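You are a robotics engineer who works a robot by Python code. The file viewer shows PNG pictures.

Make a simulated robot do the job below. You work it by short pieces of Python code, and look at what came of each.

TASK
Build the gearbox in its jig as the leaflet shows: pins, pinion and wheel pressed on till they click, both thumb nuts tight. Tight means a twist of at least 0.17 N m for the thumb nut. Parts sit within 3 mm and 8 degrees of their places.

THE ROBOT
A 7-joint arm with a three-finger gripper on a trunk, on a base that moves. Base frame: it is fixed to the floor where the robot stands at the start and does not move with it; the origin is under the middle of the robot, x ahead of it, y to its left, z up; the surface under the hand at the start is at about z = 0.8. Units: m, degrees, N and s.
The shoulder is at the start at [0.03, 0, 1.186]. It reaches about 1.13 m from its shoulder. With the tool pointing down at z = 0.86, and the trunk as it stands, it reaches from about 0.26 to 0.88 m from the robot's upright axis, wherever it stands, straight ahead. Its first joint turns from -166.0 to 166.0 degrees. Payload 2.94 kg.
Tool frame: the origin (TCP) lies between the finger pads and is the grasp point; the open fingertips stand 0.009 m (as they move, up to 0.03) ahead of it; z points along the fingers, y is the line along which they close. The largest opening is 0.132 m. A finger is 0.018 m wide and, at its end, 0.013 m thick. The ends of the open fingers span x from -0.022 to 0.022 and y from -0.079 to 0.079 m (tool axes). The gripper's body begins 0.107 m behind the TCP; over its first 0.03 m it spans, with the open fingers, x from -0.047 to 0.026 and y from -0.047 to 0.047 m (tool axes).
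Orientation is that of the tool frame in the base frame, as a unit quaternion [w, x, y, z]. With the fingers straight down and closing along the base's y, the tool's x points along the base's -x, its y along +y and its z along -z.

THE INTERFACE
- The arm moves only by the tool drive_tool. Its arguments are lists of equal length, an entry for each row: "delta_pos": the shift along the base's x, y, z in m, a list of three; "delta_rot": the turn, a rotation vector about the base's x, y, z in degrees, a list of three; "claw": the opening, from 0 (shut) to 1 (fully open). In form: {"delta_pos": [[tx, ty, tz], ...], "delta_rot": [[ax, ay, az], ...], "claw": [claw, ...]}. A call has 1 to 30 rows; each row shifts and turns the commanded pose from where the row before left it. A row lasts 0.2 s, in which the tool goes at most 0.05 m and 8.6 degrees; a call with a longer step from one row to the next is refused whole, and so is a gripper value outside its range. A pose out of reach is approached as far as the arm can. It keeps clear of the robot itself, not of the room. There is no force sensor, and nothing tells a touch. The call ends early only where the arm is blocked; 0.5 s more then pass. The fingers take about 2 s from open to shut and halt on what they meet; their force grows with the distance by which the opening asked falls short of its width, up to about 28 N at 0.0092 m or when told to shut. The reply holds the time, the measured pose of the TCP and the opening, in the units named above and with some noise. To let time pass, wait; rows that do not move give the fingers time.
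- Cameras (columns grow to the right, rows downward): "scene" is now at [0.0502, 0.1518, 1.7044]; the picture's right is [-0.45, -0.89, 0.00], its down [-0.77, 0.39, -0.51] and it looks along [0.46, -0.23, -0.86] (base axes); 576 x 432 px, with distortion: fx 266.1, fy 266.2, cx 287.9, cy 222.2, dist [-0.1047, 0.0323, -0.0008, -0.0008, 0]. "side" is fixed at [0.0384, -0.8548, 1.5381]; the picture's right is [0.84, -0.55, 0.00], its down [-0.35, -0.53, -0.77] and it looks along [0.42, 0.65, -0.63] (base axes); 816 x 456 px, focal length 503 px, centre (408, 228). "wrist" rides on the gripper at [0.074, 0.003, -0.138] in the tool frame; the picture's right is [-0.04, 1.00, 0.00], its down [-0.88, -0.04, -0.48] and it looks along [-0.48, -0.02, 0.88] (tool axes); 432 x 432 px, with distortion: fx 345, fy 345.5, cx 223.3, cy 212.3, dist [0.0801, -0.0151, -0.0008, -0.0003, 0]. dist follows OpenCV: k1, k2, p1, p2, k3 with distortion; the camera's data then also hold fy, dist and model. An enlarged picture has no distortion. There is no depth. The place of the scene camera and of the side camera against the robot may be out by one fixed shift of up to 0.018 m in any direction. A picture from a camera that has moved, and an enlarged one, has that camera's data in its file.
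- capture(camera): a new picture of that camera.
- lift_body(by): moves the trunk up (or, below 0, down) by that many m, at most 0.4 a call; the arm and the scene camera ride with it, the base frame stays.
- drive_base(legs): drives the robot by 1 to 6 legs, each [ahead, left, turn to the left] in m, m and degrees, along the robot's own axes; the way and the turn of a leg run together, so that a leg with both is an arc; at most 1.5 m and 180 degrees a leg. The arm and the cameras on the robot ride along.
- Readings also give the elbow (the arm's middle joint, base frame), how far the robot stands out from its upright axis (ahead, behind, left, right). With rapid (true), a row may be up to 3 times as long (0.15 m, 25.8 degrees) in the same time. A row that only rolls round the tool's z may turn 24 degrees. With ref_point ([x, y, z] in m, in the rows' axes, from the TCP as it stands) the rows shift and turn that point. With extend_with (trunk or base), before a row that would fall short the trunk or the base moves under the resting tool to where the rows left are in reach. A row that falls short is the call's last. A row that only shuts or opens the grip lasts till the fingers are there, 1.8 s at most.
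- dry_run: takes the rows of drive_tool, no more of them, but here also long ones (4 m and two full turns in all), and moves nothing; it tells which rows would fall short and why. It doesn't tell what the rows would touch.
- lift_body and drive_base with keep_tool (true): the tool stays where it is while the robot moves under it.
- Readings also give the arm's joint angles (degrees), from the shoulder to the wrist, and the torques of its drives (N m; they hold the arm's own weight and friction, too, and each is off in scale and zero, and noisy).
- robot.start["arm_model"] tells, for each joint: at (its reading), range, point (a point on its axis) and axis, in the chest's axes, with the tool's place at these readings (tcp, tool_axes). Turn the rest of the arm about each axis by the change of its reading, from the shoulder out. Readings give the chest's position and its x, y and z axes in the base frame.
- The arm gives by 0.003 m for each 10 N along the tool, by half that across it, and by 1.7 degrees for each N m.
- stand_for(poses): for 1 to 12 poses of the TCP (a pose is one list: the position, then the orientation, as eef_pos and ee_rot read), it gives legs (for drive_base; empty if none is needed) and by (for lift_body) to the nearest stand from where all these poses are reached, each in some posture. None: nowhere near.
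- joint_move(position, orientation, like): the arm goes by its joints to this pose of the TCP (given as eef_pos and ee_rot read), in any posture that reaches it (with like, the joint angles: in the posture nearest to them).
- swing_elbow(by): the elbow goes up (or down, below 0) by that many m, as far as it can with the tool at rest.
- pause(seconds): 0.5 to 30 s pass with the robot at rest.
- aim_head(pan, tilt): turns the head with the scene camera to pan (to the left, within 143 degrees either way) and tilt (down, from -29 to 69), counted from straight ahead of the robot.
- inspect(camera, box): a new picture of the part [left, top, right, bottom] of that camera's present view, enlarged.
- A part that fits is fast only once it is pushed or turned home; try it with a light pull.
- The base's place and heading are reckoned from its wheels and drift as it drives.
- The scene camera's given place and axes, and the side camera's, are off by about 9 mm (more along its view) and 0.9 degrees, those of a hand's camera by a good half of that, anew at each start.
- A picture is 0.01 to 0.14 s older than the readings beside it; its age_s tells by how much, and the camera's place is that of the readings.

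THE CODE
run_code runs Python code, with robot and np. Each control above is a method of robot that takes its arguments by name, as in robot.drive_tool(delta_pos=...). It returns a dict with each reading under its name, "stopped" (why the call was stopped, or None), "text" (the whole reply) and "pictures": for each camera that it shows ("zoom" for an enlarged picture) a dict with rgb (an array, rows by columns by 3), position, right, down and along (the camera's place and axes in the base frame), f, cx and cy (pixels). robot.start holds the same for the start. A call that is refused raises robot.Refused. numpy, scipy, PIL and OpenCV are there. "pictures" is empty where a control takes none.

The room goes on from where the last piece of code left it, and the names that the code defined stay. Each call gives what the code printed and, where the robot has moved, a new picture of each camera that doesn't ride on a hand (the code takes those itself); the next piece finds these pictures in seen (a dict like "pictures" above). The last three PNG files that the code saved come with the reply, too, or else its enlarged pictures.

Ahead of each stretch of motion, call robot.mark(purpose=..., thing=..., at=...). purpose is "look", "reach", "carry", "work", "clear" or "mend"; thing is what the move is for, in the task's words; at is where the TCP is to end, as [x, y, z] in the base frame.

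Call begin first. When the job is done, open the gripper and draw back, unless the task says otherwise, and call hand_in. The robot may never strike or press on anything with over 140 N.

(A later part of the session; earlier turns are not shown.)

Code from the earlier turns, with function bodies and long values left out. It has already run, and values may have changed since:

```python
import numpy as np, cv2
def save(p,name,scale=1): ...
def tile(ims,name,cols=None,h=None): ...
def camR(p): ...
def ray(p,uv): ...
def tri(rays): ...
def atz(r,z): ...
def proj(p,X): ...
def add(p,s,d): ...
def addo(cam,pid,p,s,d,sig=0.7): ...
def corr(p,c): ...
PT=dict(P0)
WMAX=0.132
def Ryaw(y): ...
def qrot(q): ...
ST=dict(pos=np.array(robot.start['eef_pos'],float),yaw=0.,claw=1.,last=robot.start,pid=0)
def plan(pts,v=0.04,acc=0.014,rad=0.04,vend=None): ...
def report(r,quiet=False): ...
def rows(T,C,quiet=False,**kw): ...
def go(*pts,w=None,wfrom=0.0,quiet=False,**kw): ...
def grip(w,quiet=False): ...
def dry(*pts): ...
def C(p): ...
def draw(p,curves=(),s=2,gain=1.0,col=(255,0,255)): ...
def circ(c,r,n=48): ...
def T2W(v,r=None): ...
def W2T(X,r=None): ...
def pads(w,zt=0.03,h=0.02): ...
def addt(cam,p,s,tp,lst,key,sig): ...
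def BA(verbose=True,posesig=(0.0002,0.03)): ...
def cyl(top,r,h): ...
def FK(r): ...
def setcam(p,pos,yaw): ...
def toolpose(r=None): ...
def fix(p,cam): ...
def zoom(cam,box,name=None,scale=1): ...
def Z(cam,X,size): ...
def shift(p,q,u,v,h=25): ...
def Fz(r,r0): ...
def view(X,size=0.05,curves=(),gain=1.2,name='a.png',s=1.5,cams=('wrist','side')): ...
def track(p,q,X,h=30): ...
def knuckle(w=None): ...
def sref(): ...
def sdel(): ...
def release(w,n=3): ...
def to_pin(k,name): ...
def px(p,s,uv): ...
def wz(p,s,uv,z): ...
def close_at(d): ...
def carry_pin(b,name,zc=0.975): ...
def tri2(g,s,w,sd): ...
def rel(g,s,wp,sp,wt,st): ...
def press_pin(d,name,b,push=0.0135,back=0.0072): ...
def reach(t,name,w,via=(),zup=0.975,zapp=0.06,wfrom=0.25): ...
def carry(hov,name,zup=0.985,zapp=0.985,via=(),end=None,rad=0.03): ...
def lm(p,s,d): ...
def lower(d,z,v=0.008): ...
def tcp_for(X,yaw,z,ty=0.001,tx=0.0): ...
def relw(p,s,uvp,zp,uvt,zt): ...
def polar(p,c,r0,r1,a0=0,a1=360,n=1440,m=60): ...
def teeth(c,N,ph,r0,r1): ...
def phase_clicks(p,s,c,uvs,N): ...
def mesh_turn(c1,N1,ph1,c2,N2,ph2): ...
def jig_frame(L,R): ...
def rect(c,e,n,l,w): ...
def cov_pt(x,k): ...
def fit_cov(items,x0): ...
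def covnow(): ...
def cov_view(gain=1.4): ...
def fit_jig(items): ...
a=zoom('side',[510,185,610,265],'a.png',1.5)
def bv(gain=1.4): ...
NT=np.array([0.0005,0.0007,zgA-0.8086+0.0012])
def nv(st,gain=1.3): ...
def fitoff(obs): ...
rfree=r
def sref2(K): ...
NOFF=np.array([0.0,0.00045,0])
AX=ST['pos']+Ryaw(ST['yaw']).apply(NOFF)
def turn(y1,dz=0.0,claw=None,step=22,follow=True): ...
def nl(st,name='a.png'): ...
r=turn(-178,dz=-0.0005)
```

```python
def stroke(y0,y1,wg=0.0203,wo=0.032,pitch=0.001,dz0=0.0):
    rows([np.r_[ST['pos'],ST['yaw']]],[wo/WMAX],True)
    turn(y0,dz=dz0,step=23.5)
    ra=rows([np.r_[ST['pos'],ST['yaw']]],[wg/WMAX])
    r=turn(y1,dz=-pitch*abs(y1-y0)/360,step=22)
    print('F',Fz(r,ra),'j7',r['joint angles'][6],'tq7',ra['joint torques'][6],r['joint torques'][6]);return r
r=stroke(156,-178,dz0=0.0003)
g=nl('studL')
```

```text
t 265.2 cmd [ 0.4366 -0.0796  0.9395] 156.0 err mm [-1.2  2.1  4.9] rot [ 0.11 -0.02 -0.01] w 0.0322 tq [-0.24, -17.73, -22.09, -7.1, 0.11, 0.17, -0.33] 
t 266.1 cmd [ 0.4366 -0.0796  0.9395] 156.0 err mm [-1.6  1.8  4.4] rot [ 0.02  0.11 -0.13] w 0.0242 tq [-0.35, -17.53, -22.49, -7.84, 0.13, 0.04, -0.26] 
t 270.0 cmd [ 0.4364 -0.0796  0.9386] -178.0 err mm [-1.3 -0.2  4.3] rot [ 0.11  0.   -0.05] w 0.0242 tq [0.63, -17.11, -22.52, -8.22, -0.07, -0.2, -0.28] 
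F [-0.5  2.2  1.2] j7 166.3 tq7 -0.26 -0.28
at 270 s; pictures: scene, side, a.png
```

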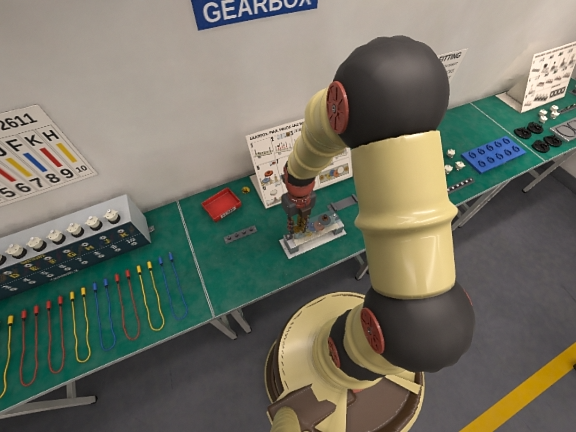

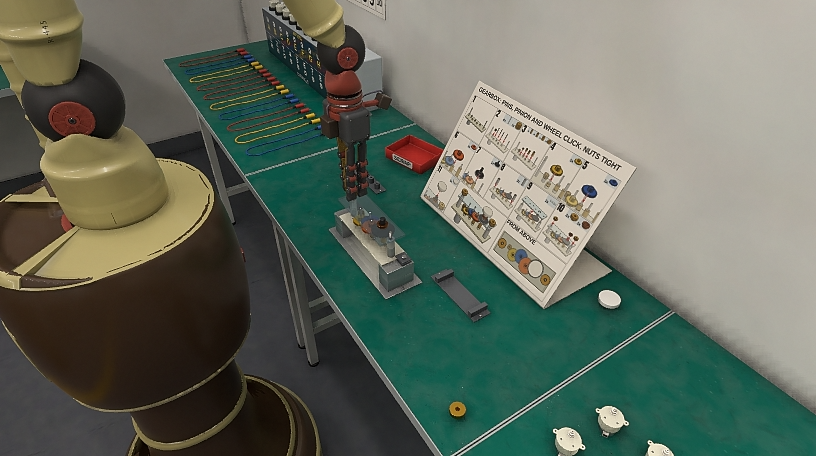

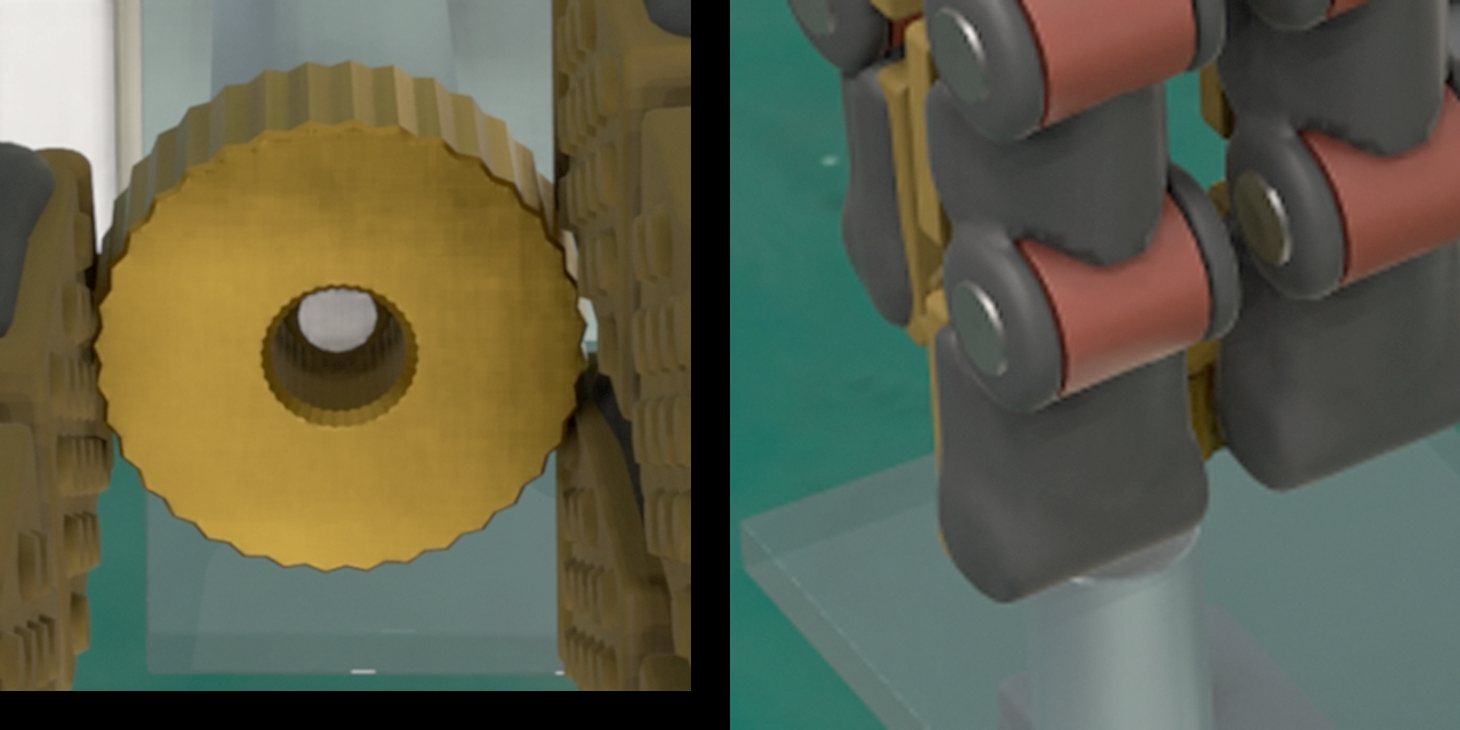

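```python
r=stroke(156,-178)
g=nl('studL')
```

```text
t 274.4 cmd [ 0.4366 -0.0796  0.9386] 156.0 err mm [-1.8 -0.3  3.4] rot [-0.2   0.16  0.1 ] w 0.0316 tq [0.57, -17.94, -21.64, -6.88, 0.18, 0.22, -0.25] 
t 275.4 cmd [ 0.4366 -0.0796  0.9386] 156.0 err mm [-2.3 -0.5  2.9] rot [-0.31  0.18  0.1 ] w 0.0242 tq [0.0, -17.95, -22.3, -7.59, 0.24, 0.13, -0.39] 
t 279.2 cmd [ 0.4364 -0.0796  0.9376] -178.0 err mm [-1.8 -0.5  3.7] rot [ 0.11  0.35 -0.17] w 0.0242 tq [0.55, -17.82, -22.74, -8.54, -0.11, -0.54, -0.4] 
F [-2.   2.4  1.9] j7 166.6 tq7 -0.39 -0.4
at 279 s; pictures: scene, side, a.png
```

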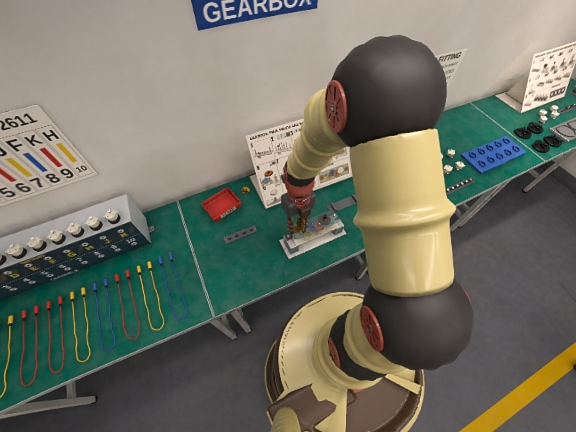

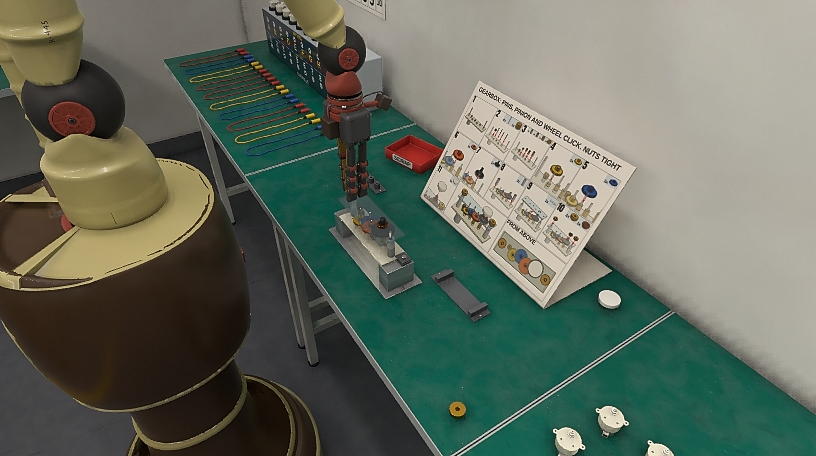

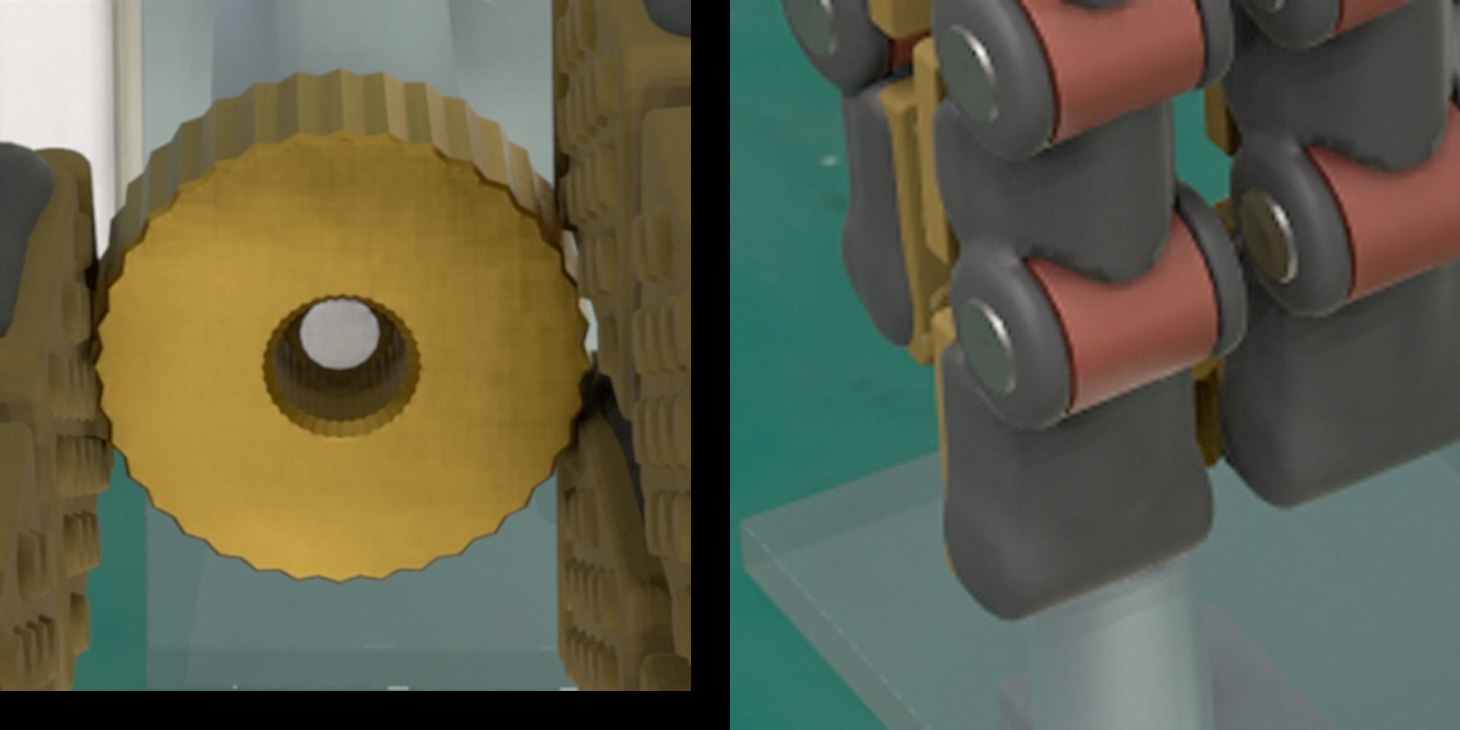

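```python
def tq(n=8):
    a=np.array([robot.capture(camera='wrist')['joint torques'] for i in range(n)]);return a
a=tq(10);print(a[:,6],a.mean(0))
```

```text
Traceback (most recent call last):
  File "code122", line 3, in <module>
    a=tq(10);print(a[:,6],a.mean(0))
  File "code122", line 2, in tq
    a=np.array([robot.capture(camera='wrist')['joint torques'] for i in range(n)]);return a
                ~~~~~~~~~~~~~~~~~~~~~~~~~~~~~^^^^^^^^^^^^^^^^^
KeyError: 'joint torques'
at 279 s; pictures: none, as the robot has not moved
```

```python
c=robot.capture(camera='wrist');print(c.keys());print(c['text'])
print([a for a in dir(robot) if not a.startswith('_')])
```

```text
dict_keys(['stopped', 'text', 'taken', 'pictures'])
taken
['Refused', 'start']
at 279 s; pictures: none, as the robot has not moved
```

```python
TQ0=-0.33
def stroke2(y0,y1,parts=3,wg=0.0203,wo=0.032,dz0=0.0):
    rows([np.r_[ST['pos'],ST['yaw']]],[wo/WMAX],True)
    turn(y0,dz=dz0,step=23.5)
    ra=rows([np.r_[ST['pos'],ST['yaw']]],[wg/WMAX])
    for y in np.linspace(y0,y1,parts+1)[1:]:
        r=turn(y,dz=-0.001*abs(y-ST['yaw'])/360,step=22)
        tw=r['joint torques'][6]-TQ0;print('twist',round(tw,2))
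        if abs(tw)>0.13: break
    return r
r=stroke2(156,-178,dz0=0.0008)
g=nl('studL')
```

```text
t 283.7 cmd [ 0.4366 -0.0796  0.9384] 156.0 err mm [-1.3  1.3  3.3] rot [-0.2   0.16 -0.24] w 0.0315 tq [-0.24, -18.74, -22.1, -7.39, -0.03, 0.2, -0.39] 
t 284.4 cmd [ 0.4366 -0.0796  0.9384] 156.0 err mm [-1.3  0.7  5. ] rot [ 0.22 -0.05 -0.13] w 0.0241 tq [-1.16, -17.48, -21.17, -7.31, 0.2, 0.12, -0.32] 
t 286.5 cmd [ 0.4368 -0.0804  0.9381] 44.7 err mm [-2.2  0.5  4.4] rot [-0.09  0.21  0.  ] w 0.0241 tq [-0.7, -17.96, -22.32, -8.39, 0.26, -0.55, -0.14] 
twist 0.19
at 286 s; pictures: scene, side, a.png
```

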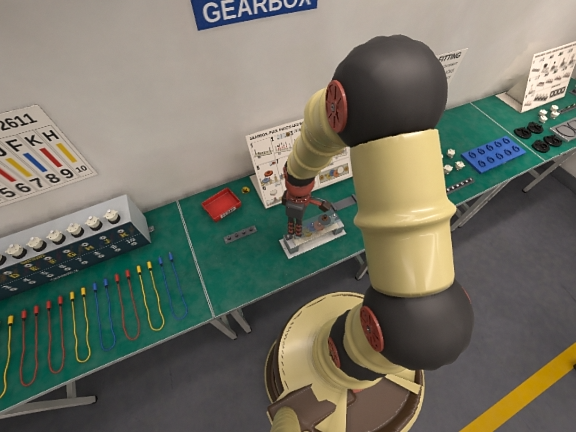

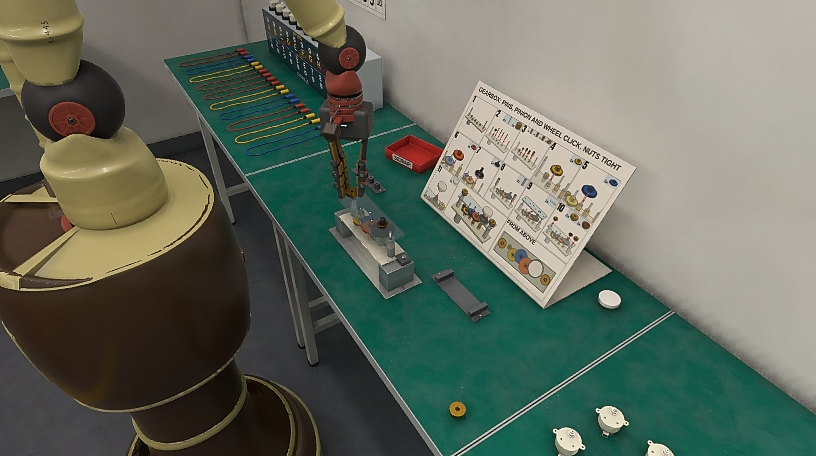

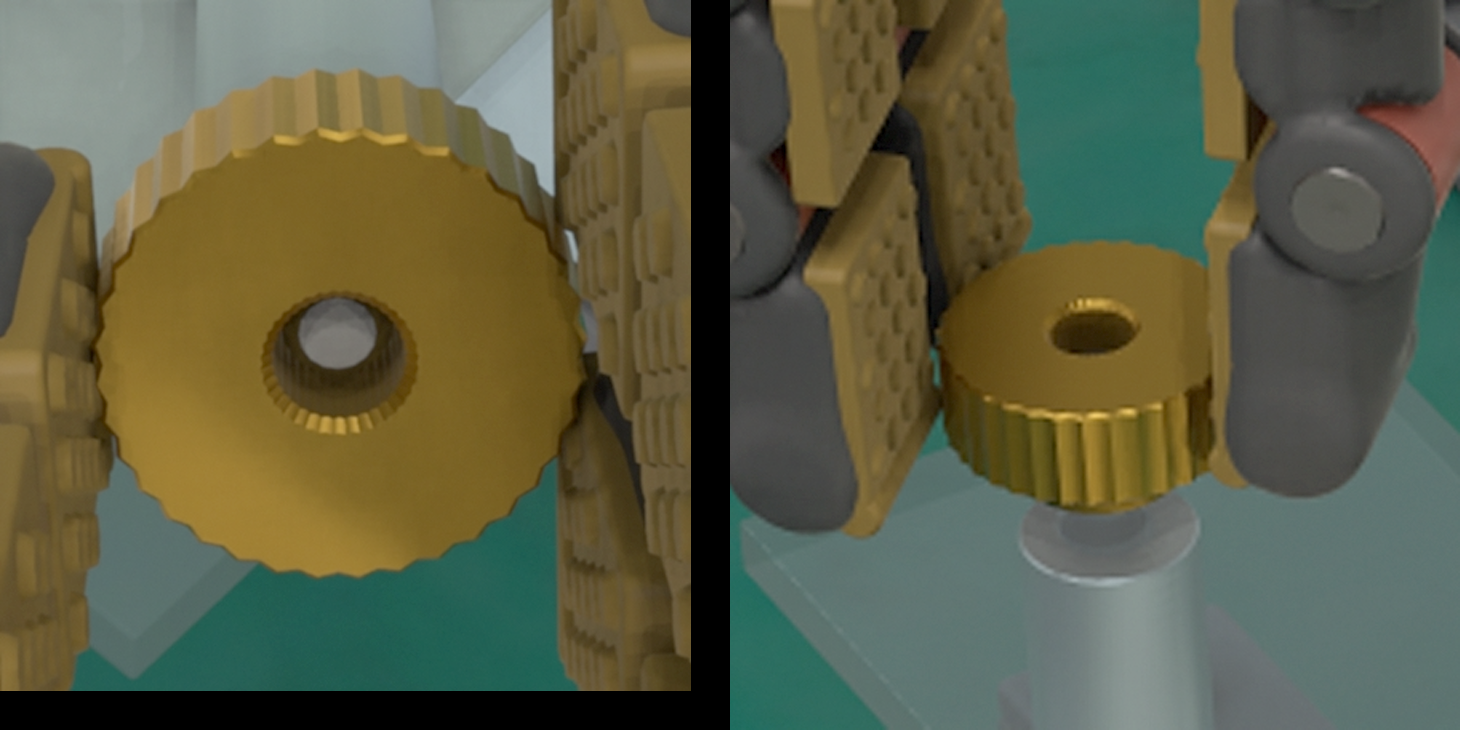

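```python
o,dd=px(g[1],1.6,(1094-730,326));A=PT['studL'][:2];t_=((A-o[:2])@dd[:2])/(dd[:2]@dd[:2]);print('nut top',o+t_*dd)
o,dd=px(g[1],1.6,(1110-730,531));t_=((A-o[:2])@dd[:2])/(dd[:2]@dd[:2]);print('pillar top',o+t_*dd)
def knurl(uvc=None):
    p=Z('wrist',T2W(NT),.035);return p
def polar(p,c,z,r0=0.0112,r1=0.0130):
    a=np.radians(np.arange(0,360,0.5));rr=np.linspace(r0,r1,10)
    P=np.array([[T2W([c[0]+r_*np.cos(x),c[1]+r_*np.sin(x),z]) for x in a] for r_ in rr])
    uv=np.array([proj(C(p),q) for q in P])-.5
    return cv2.remap(p['rgb'],uv[...,0].astype(np.float32),uv[...,1].astype(np.float32),cv2.INTER_CUBIC)
k0=knurl()
r=turn(ST['yaw']-6,step=3);print('twist',round(r['joint torques'][6]-TQ0,2))
k1=knurl()
tile([draw(k0,[],s=1.6,gain=1.4),draw(k1,[],s=1.6,gain=1.4)],'a.png')
```

```text
nut top [ 0.4357 -0.0807  0.9155]
pillar top [ 0.4357 -0.0807  0.8948]
t 287.4 cmd [ 0.4367 -0.0804  0.9381] 38.7 err mm [-2.   0.5  4.3] rot [ 0.18  0.18 -0.38] w 0.0241 tq [-0.76, -17.08, -22.46, -8.78, 0.26, -0.6, -0.23] 
twist 0.1
at 287 s; pictures: scene, side, a.png
```

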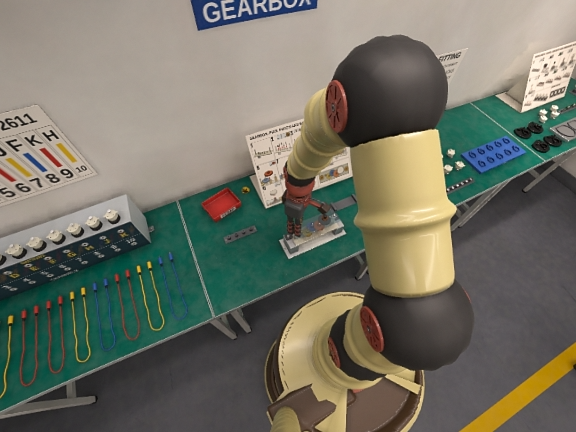

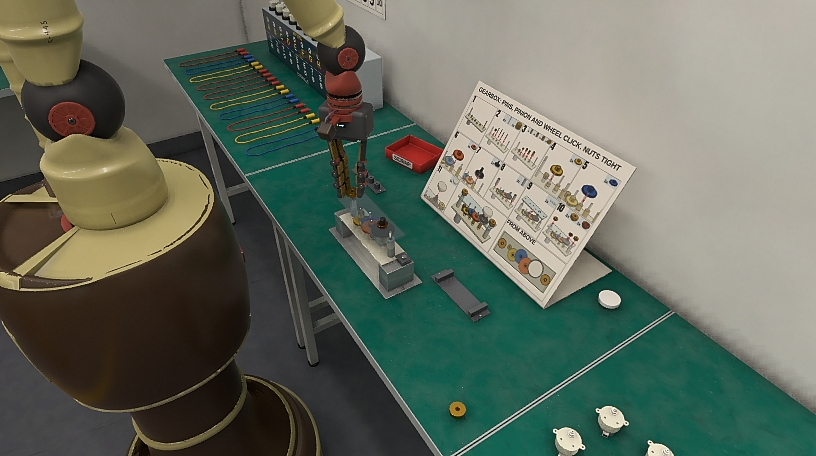

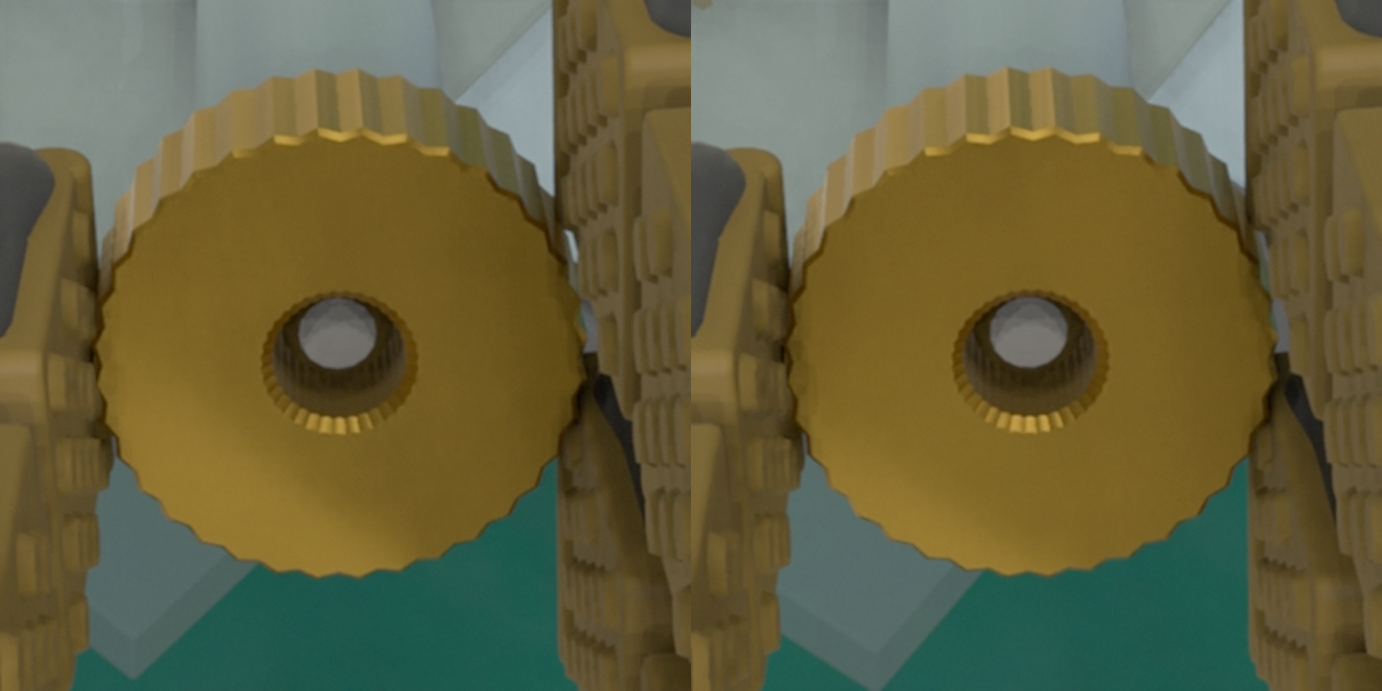

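```python
def step(a,claw=None):
    k0=knurl()
    r=turn(ST['yaw']-a,dz=-0.001*a/360,step=8,claw=claw);print('twist',round(r['joint torques'][6]-TQ0,2))
    k1=knurl()
    tile([draw(k0,[],s=1.6,gain=1.4),draw(k1,[],s=1.6,gain=1.4)],'a.png');return r
r=step(25)
```

```text
t 288.7 cmd [ 0.4365 -0.0805  0.9381] 13.7 err mm [-1.9  0.9  4.1] rot [0.06 0.47 0.  ] w 0.0241 tq [-0.43, -17.73, -22.57, -8.54, 0.36, -0.77, -0.21] 
twist 0.12
at 289 s; pictures: scene, side, a.png
```

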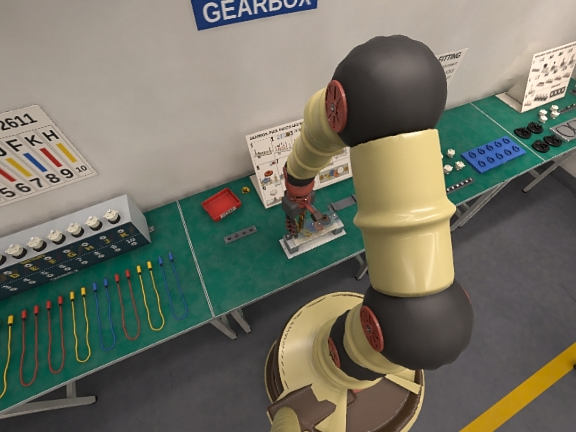

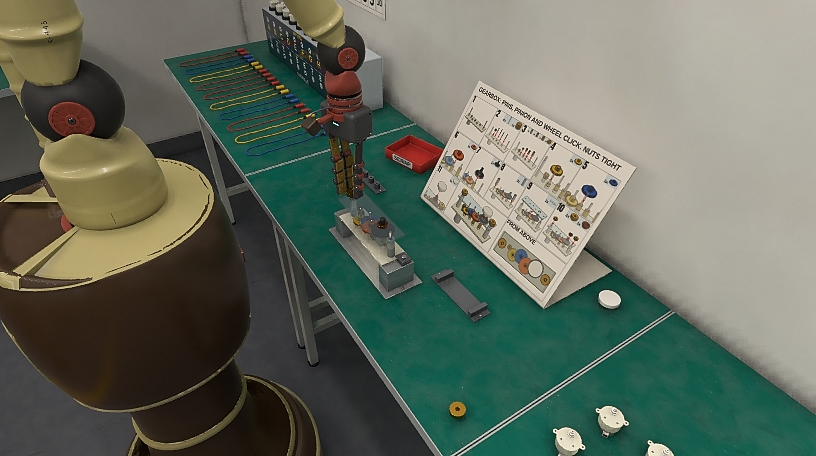

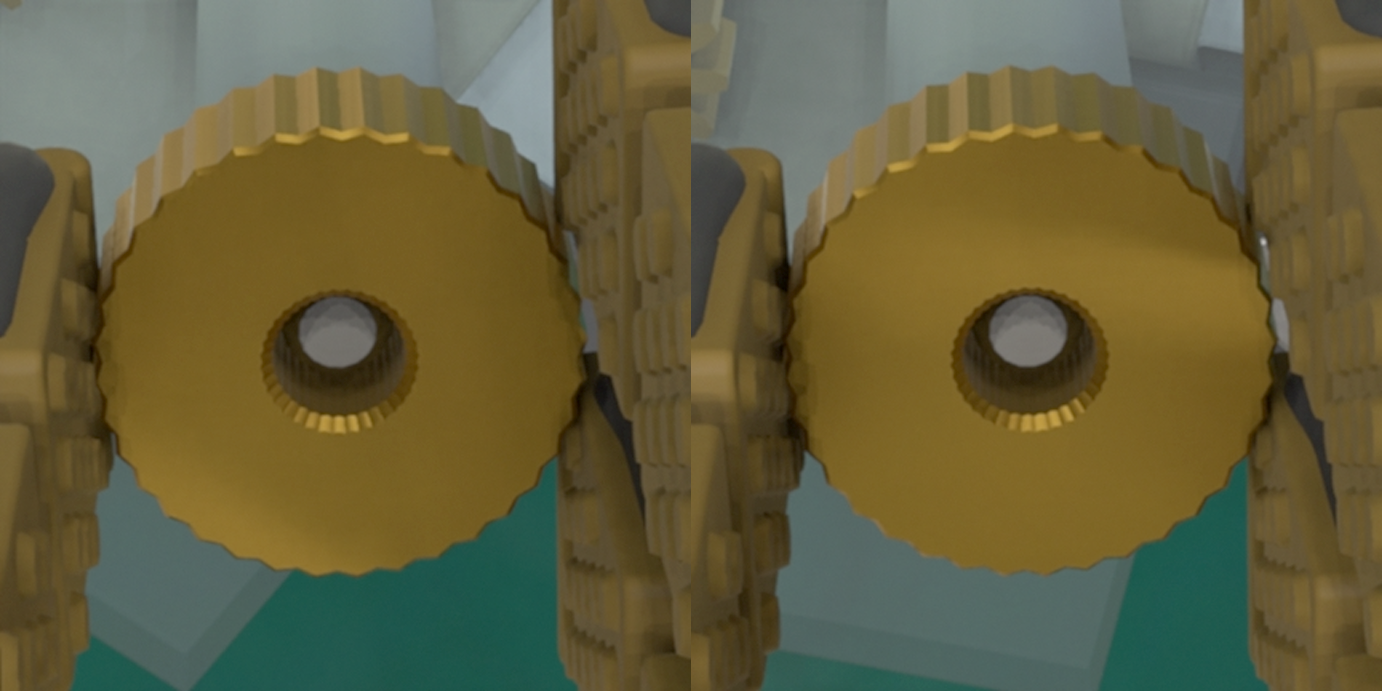

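```python
r=step(45)
```

```text
t 290.4 cmd [ 0.4362 -0.0804  0.9379] -31.3 err mm [-2.3  0.9  3.5] rot [-0.36 -0.02 -0.13] w 0.0241 tq [0.28, -18.41, -22.57, -8.15, 0.18, -0.76, -0.35] 
twist -0.02
at 290 s; pictures: scene, side, a.png
```

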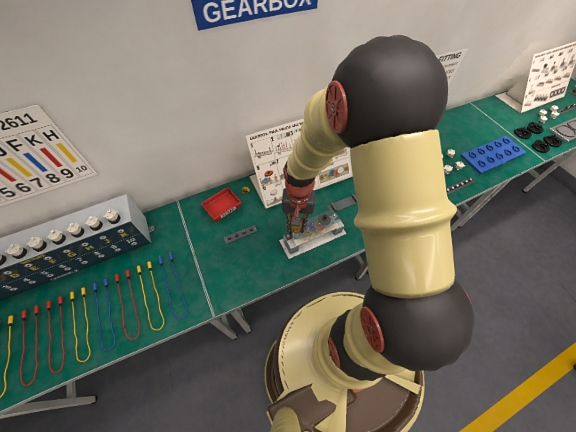

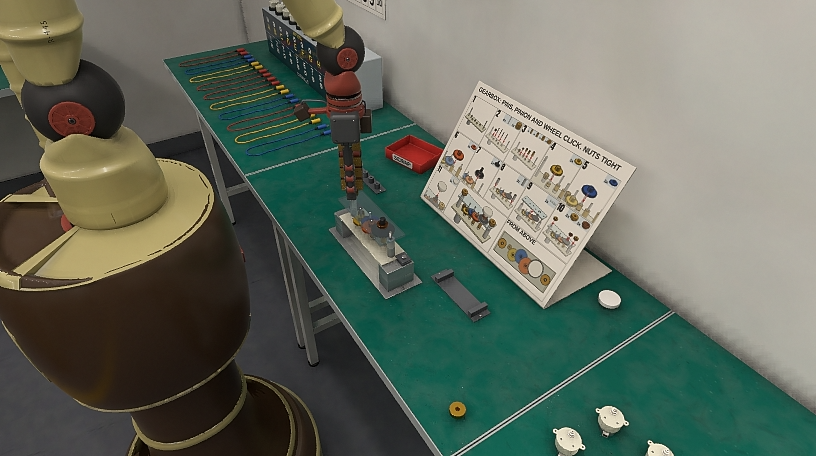

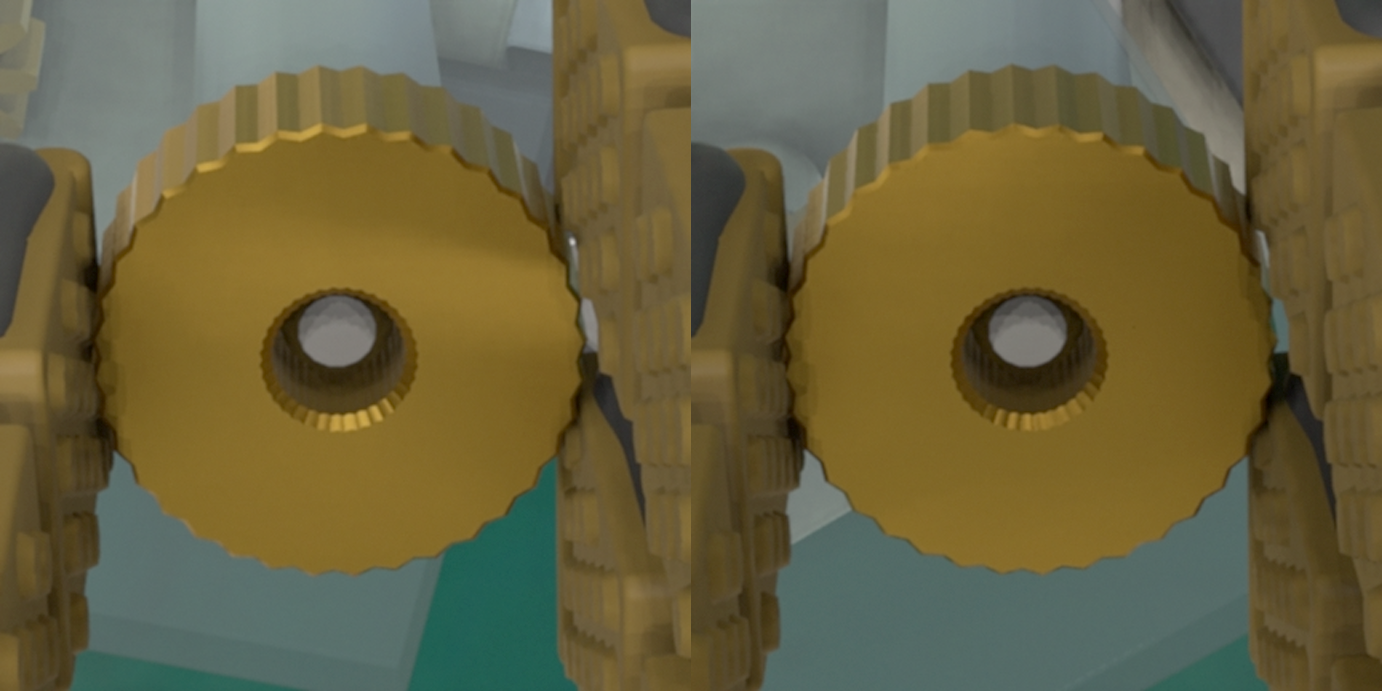

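```python
print(Fz(r,rfree))
k0=knurl()
r=turn(-178,dz=-0.0004);print('twist',round(r['joint torques'][6]-TQ0,2),Fz(r,rfree))
k1=knurl()
tile([draw(k0,[],s=1.6,gain=1.4),draw(k1,[],s=1.6,gain=1.4)],'a.png')
```

```text
[-3.1  0.7  2.7]
t 292.4 cmd [ 0.4364 -0.0796  0.9375] -178.0 err mm [-2.8  0.1  4.1] rot [-0.23 -0.   -0.4 ] w 0.0241 tq [-1.11, -19.1, -23.46, -7.99, 0.28, -0.06, -0.39] 
twist -0.06 [-1.1 -2.1 -1.7]
at 292 s; pictures: scene, side, a.png
```

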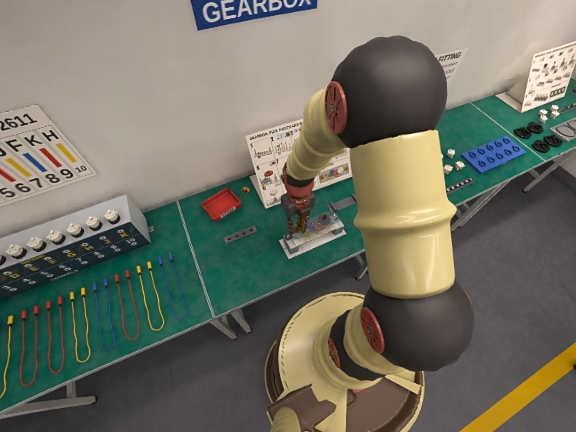

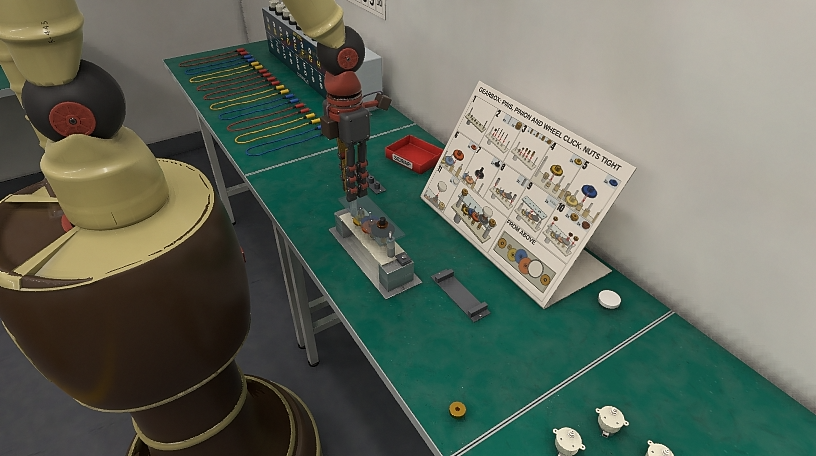

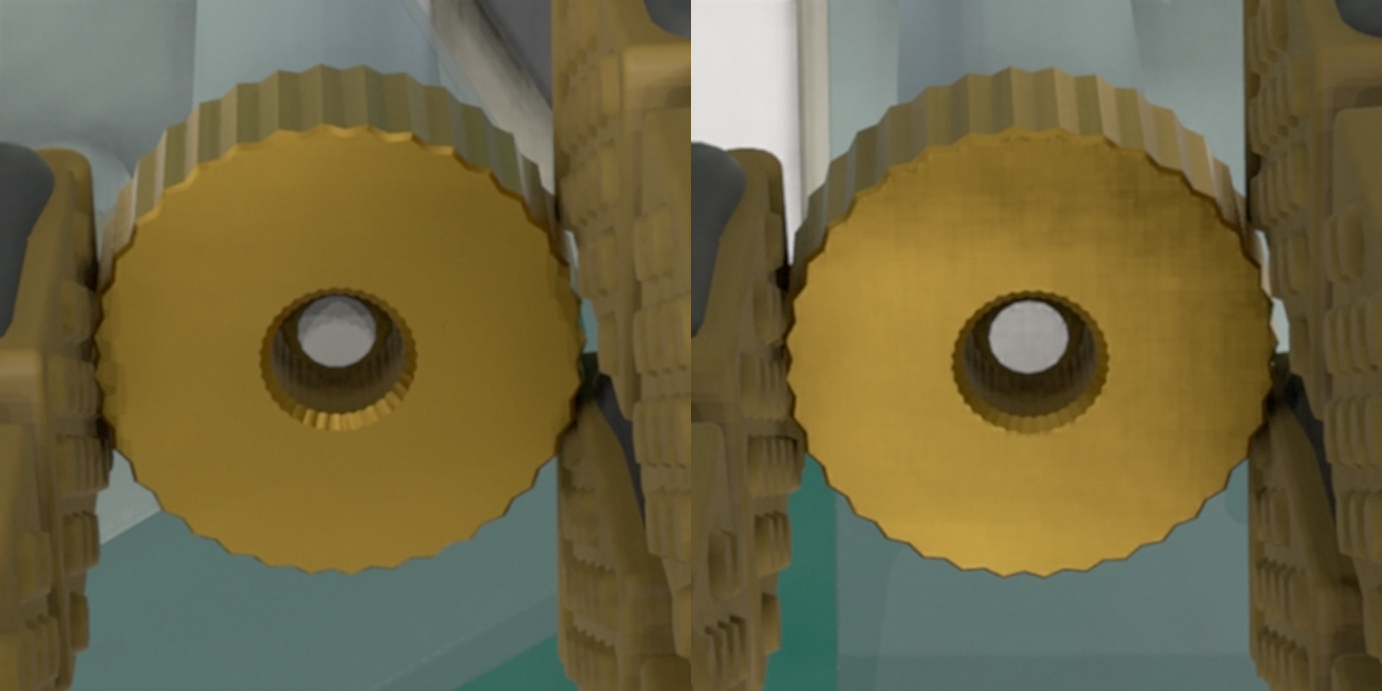

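```python
def rewind(y0,wg=0.0203,wo=0.032,dz0=0.0):
    rows([np.r_[ST['pos'],ST['yaw']]],[wo/WMAX],True)
    turn(y0,dz=dz0,step=23.5)
    return rows([np.r_[ST['pos'],ST['yaw']]],[wg/WMAX])
def run(y1):
    k0=knurl()
    r=turn(y1,dz=-0.001*abs(y1-ST['yaw'])/360);print('twist',round(r['joint torques'][6]-TQ0,2),Fz(r,rfree))
    k1=knurl()
    tile([draw(k0,[],s=1.6,gain=1.4),draw(k1,[],s=1.6,gain=1.4)],'a.png');return r
AX[0]-=0.0002
rewind(156,dz0=0.0002)
r=run(-9)
```

```text
t 296.8 cmd [ 0.4364 -0.0796  0.9377] 156.0 err mm [-2.8  0.   4.1] rot [-0.09  0.14  0.1 ] w 0.0316 tq [0.93, -17.56, -21.83, -7.5, 0.17, 0.28, -0.3] 
t 297.6 cmd [ 0.4364 -0.0796  0.9377] 156.0 err mm [-3.  -0.1  3.5] rot [-0.06  0.25 -0.01] w 0.0239 tq [-0.23, -18.9, -23.68, -8.94, 0.37, -0.31, -0.31] 
t 300.1 cmd [ 0.4362 -0.0805  0.9373] -9.0 err mm [-1.   0.3  3.1] rot [-0.1   0.24  0.28] w 0.0241 tq [0.64, -19.37, -23.03, -8.04, 0.08, -0.1, -0.37] 
twist -0.04 [-0.7  1.1 -1.4]
at 300 s; pictures: scene, side, a.png
```

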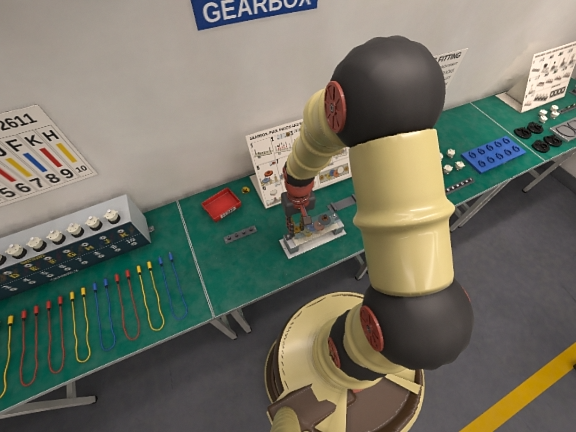

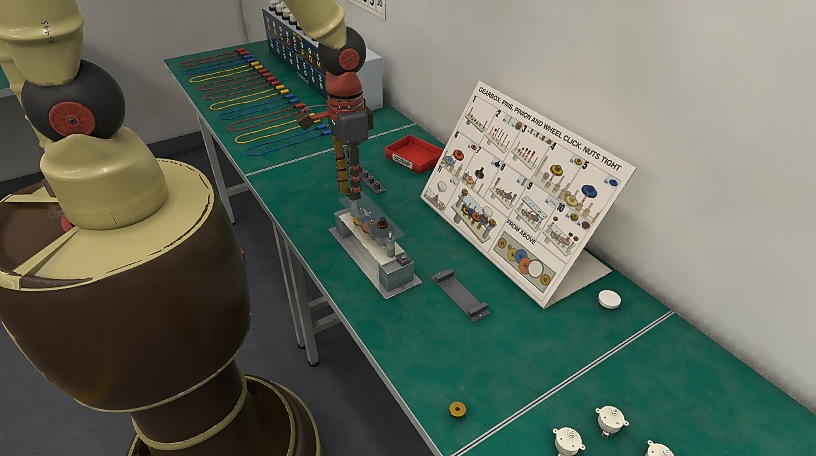

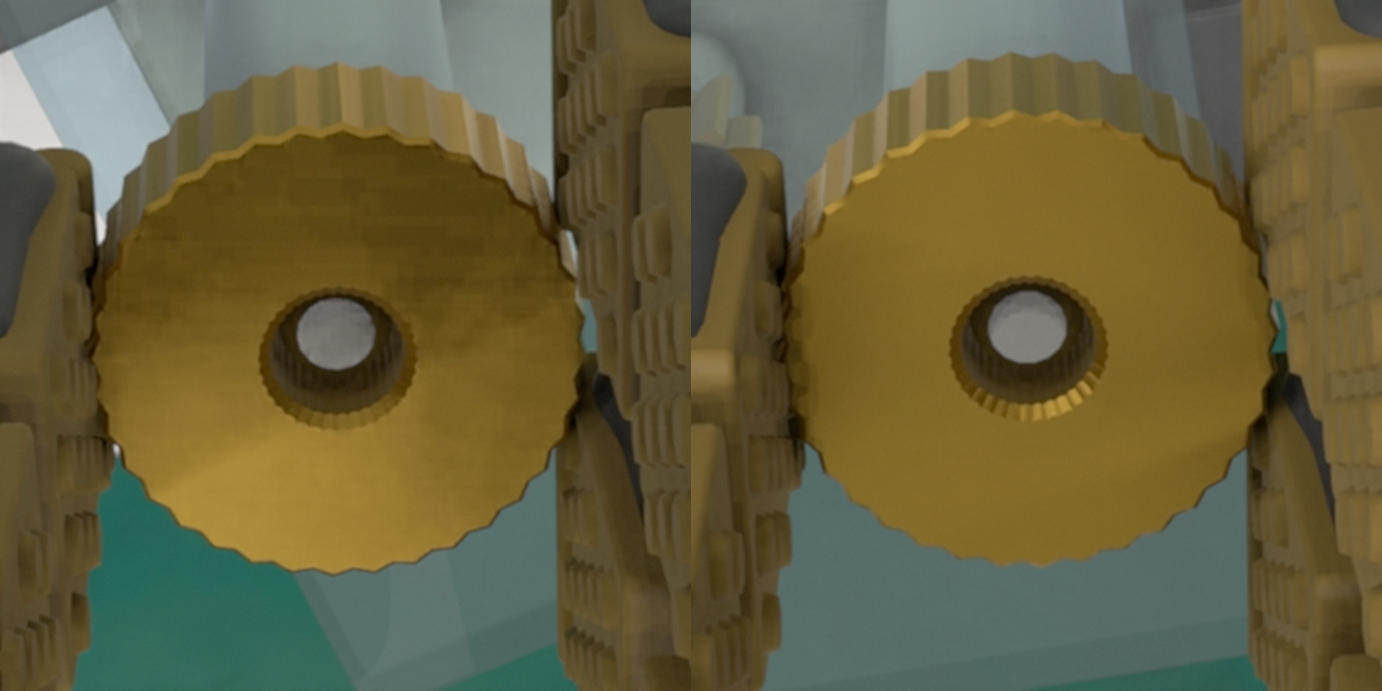

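```python
r=run(-174)
```

```text
t 302.3 cmd [ 0.4362 -0.0796  0.9368] -174.0 err mm [-1.4  0.7  2.9] rot [-0.24  0.22 -0.16] w 0.0241 tq [0.26, -18.76, -22.83, -7.8, 0.46, -0.53, -0.34] 
twist -0.01 [-2.4 -0.4  1.3]
at 302 s; pictures: scene, side, a.png
```

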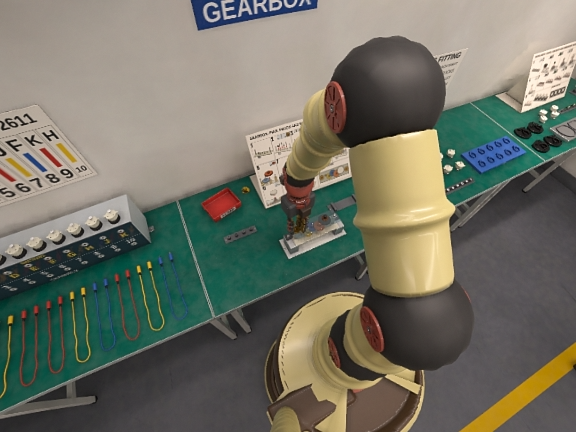

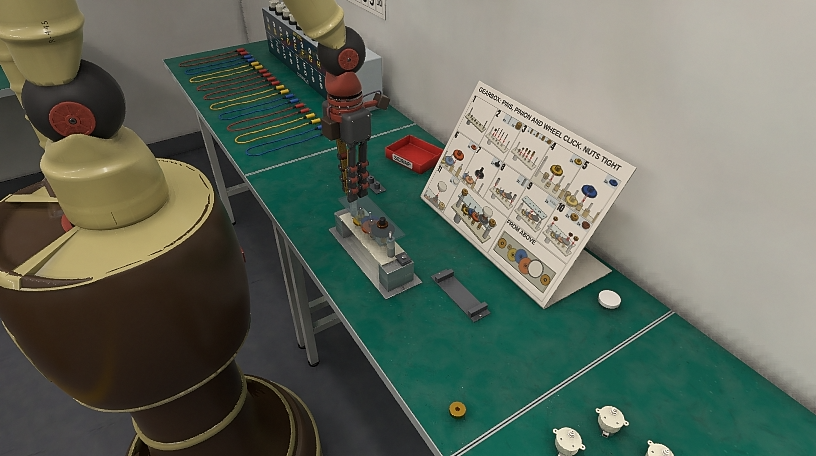

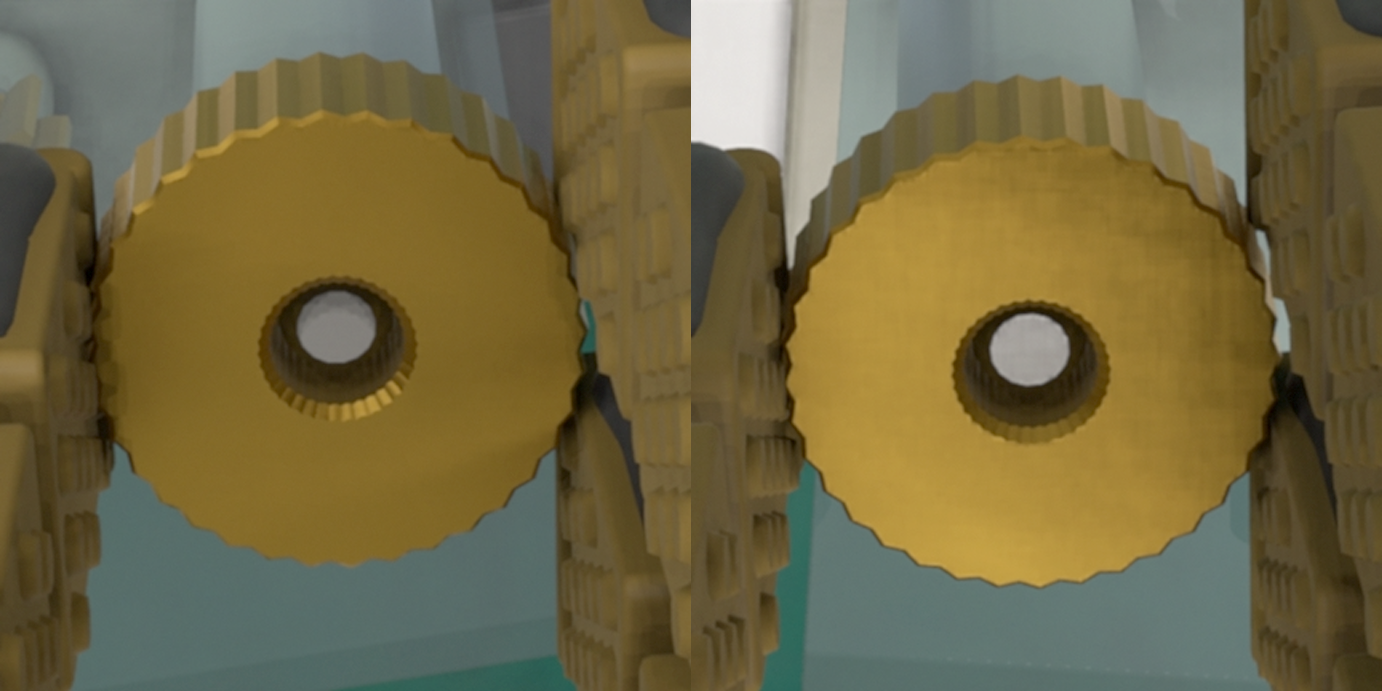

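```python
k0=knurl()
for i in range(2):
    r=turn(ST['yaw']-2,step=0.7);print('twist',round(r['joint torques'][6]-TQ0,2),r['joint angles'][6])
k1=knurl()
tile([draw(k0,[],s=1.6,gain=1.4),draw(k1,[],s=1.6,gain=1.4)],'a.png')
```

```text
t 303.2 cmd [ 0.4362 -0.0796  0.9368] -176.0 err mm [-1.3  0.7  2.9] rot [-0.23  0.11  0.36] w 0.0241 tq [0.49, -17.95, -21.27, -6.65, 0.19, 0.21, -0.29] 
twist 0.04 164.8
t 304.1 cmd [ 0.4362 -0.0796  0.9368] -178.0 err mm [-1.1  0.7  2.9] rot [-0.23  0.23  0.41] w 0.0241 tq [0.63, -17.57, -20.75, -6.1, 0.22, 0.52, -0.22] 
twist 0.11 166.8
at 304 s; pictures: scene, side, a.png
```

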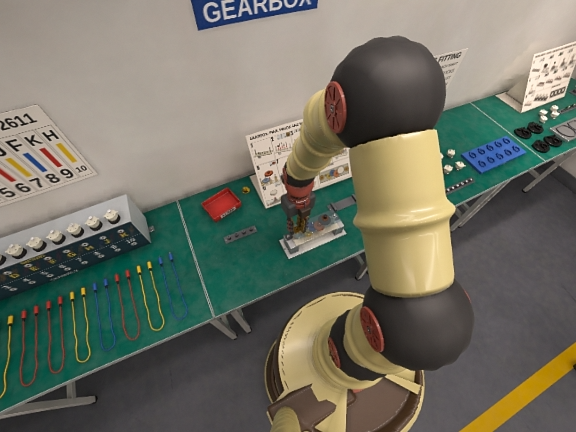

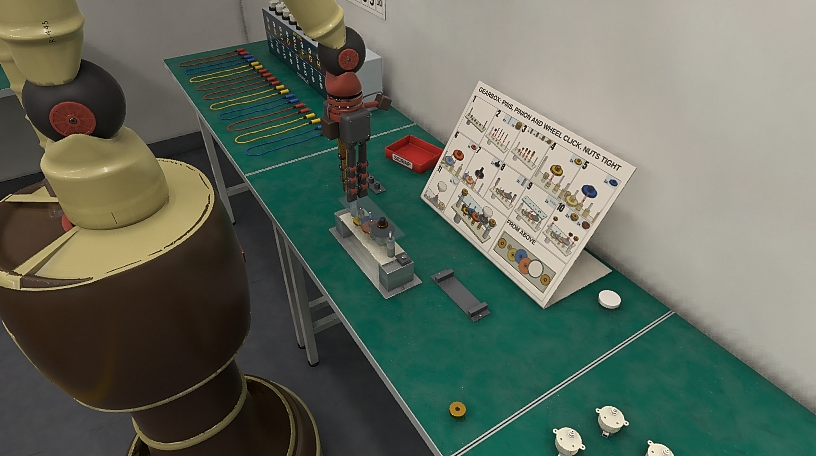

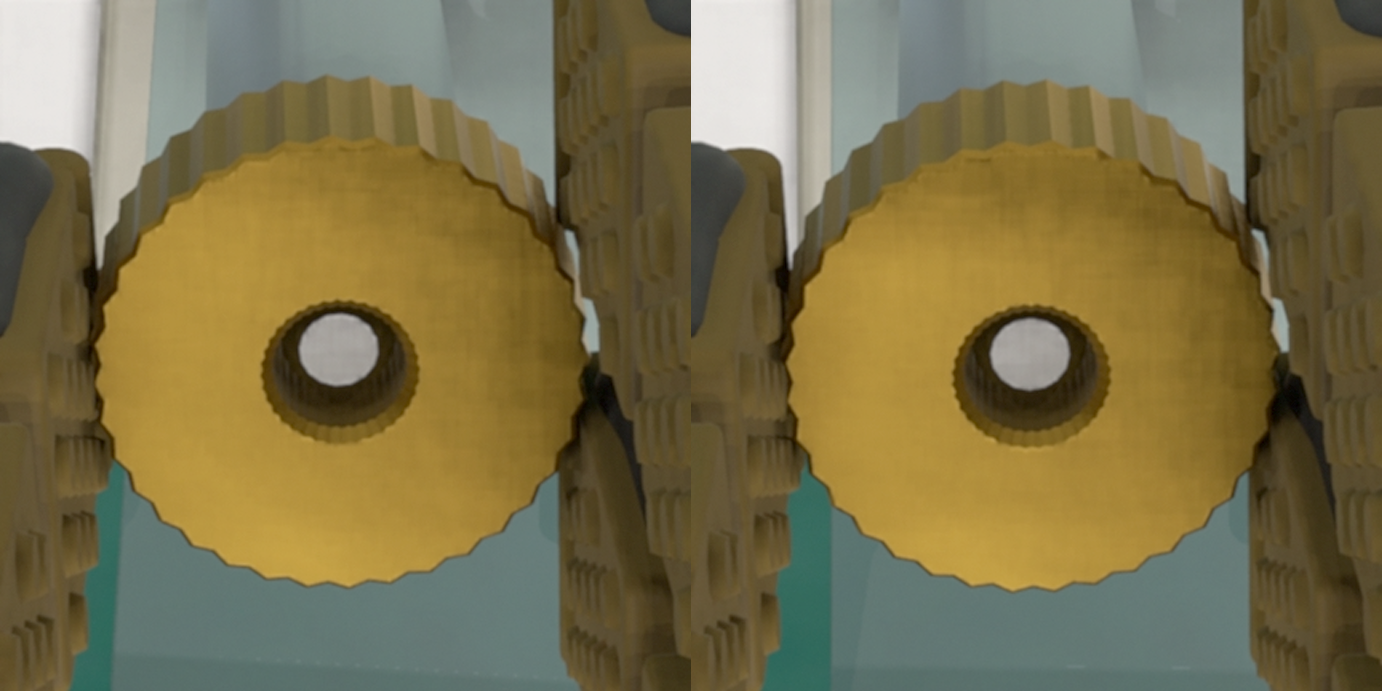

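```python
def slow(a,stp=3):
    k0=knurl()
    r=turn(ST['yaw']-a,step=stp);print('twist',round(r['joint torques'][6]-TQ0,2),r['joint angles'][6])
    k1=knurl()
    tile([draw(k0,[],s=1.6,gain=1.4),draw(k1,[],s=1.6,gain=1.4)],'a.png');return r
ra=rewind(-100,wg=0.0,dz0=0.0004)
r=slow(6,1.5)
```

```text
t 306.4 cmd [ 0.4358 -0.08    0.9372] -100.0 err mm [-1.2  0.4  4. ] rot [ 0.32 -0.03  0.18] w 0.0316 tq [0.34, -17.75, -22.01, -7.84, 0.09, -0.02, -0.25] 
t 307.4 cmd [ 0.4358 -0.08    0.9372] -100.0 err mm [-0.9  0.8  3.1] rot [0.25 0.06 0.18] w 0.0241 tq [0.8, -17.63, -22.85, -8.08, 0.12, -0.28, -0.34] 
t 308.7 cmd [ 0.4358 -0.0799  0.9372] -106.0 err mm [-2.2  0.6  3.5] rot [-0.14  0.18 -0.26] w 0.0236 tq [-0.47, -17.72, -22.4, -9.09, 0.47, -0.84, -0.26] 
twist 0.07 95.4
at 309 s; pictures: scene, side, a.png
```

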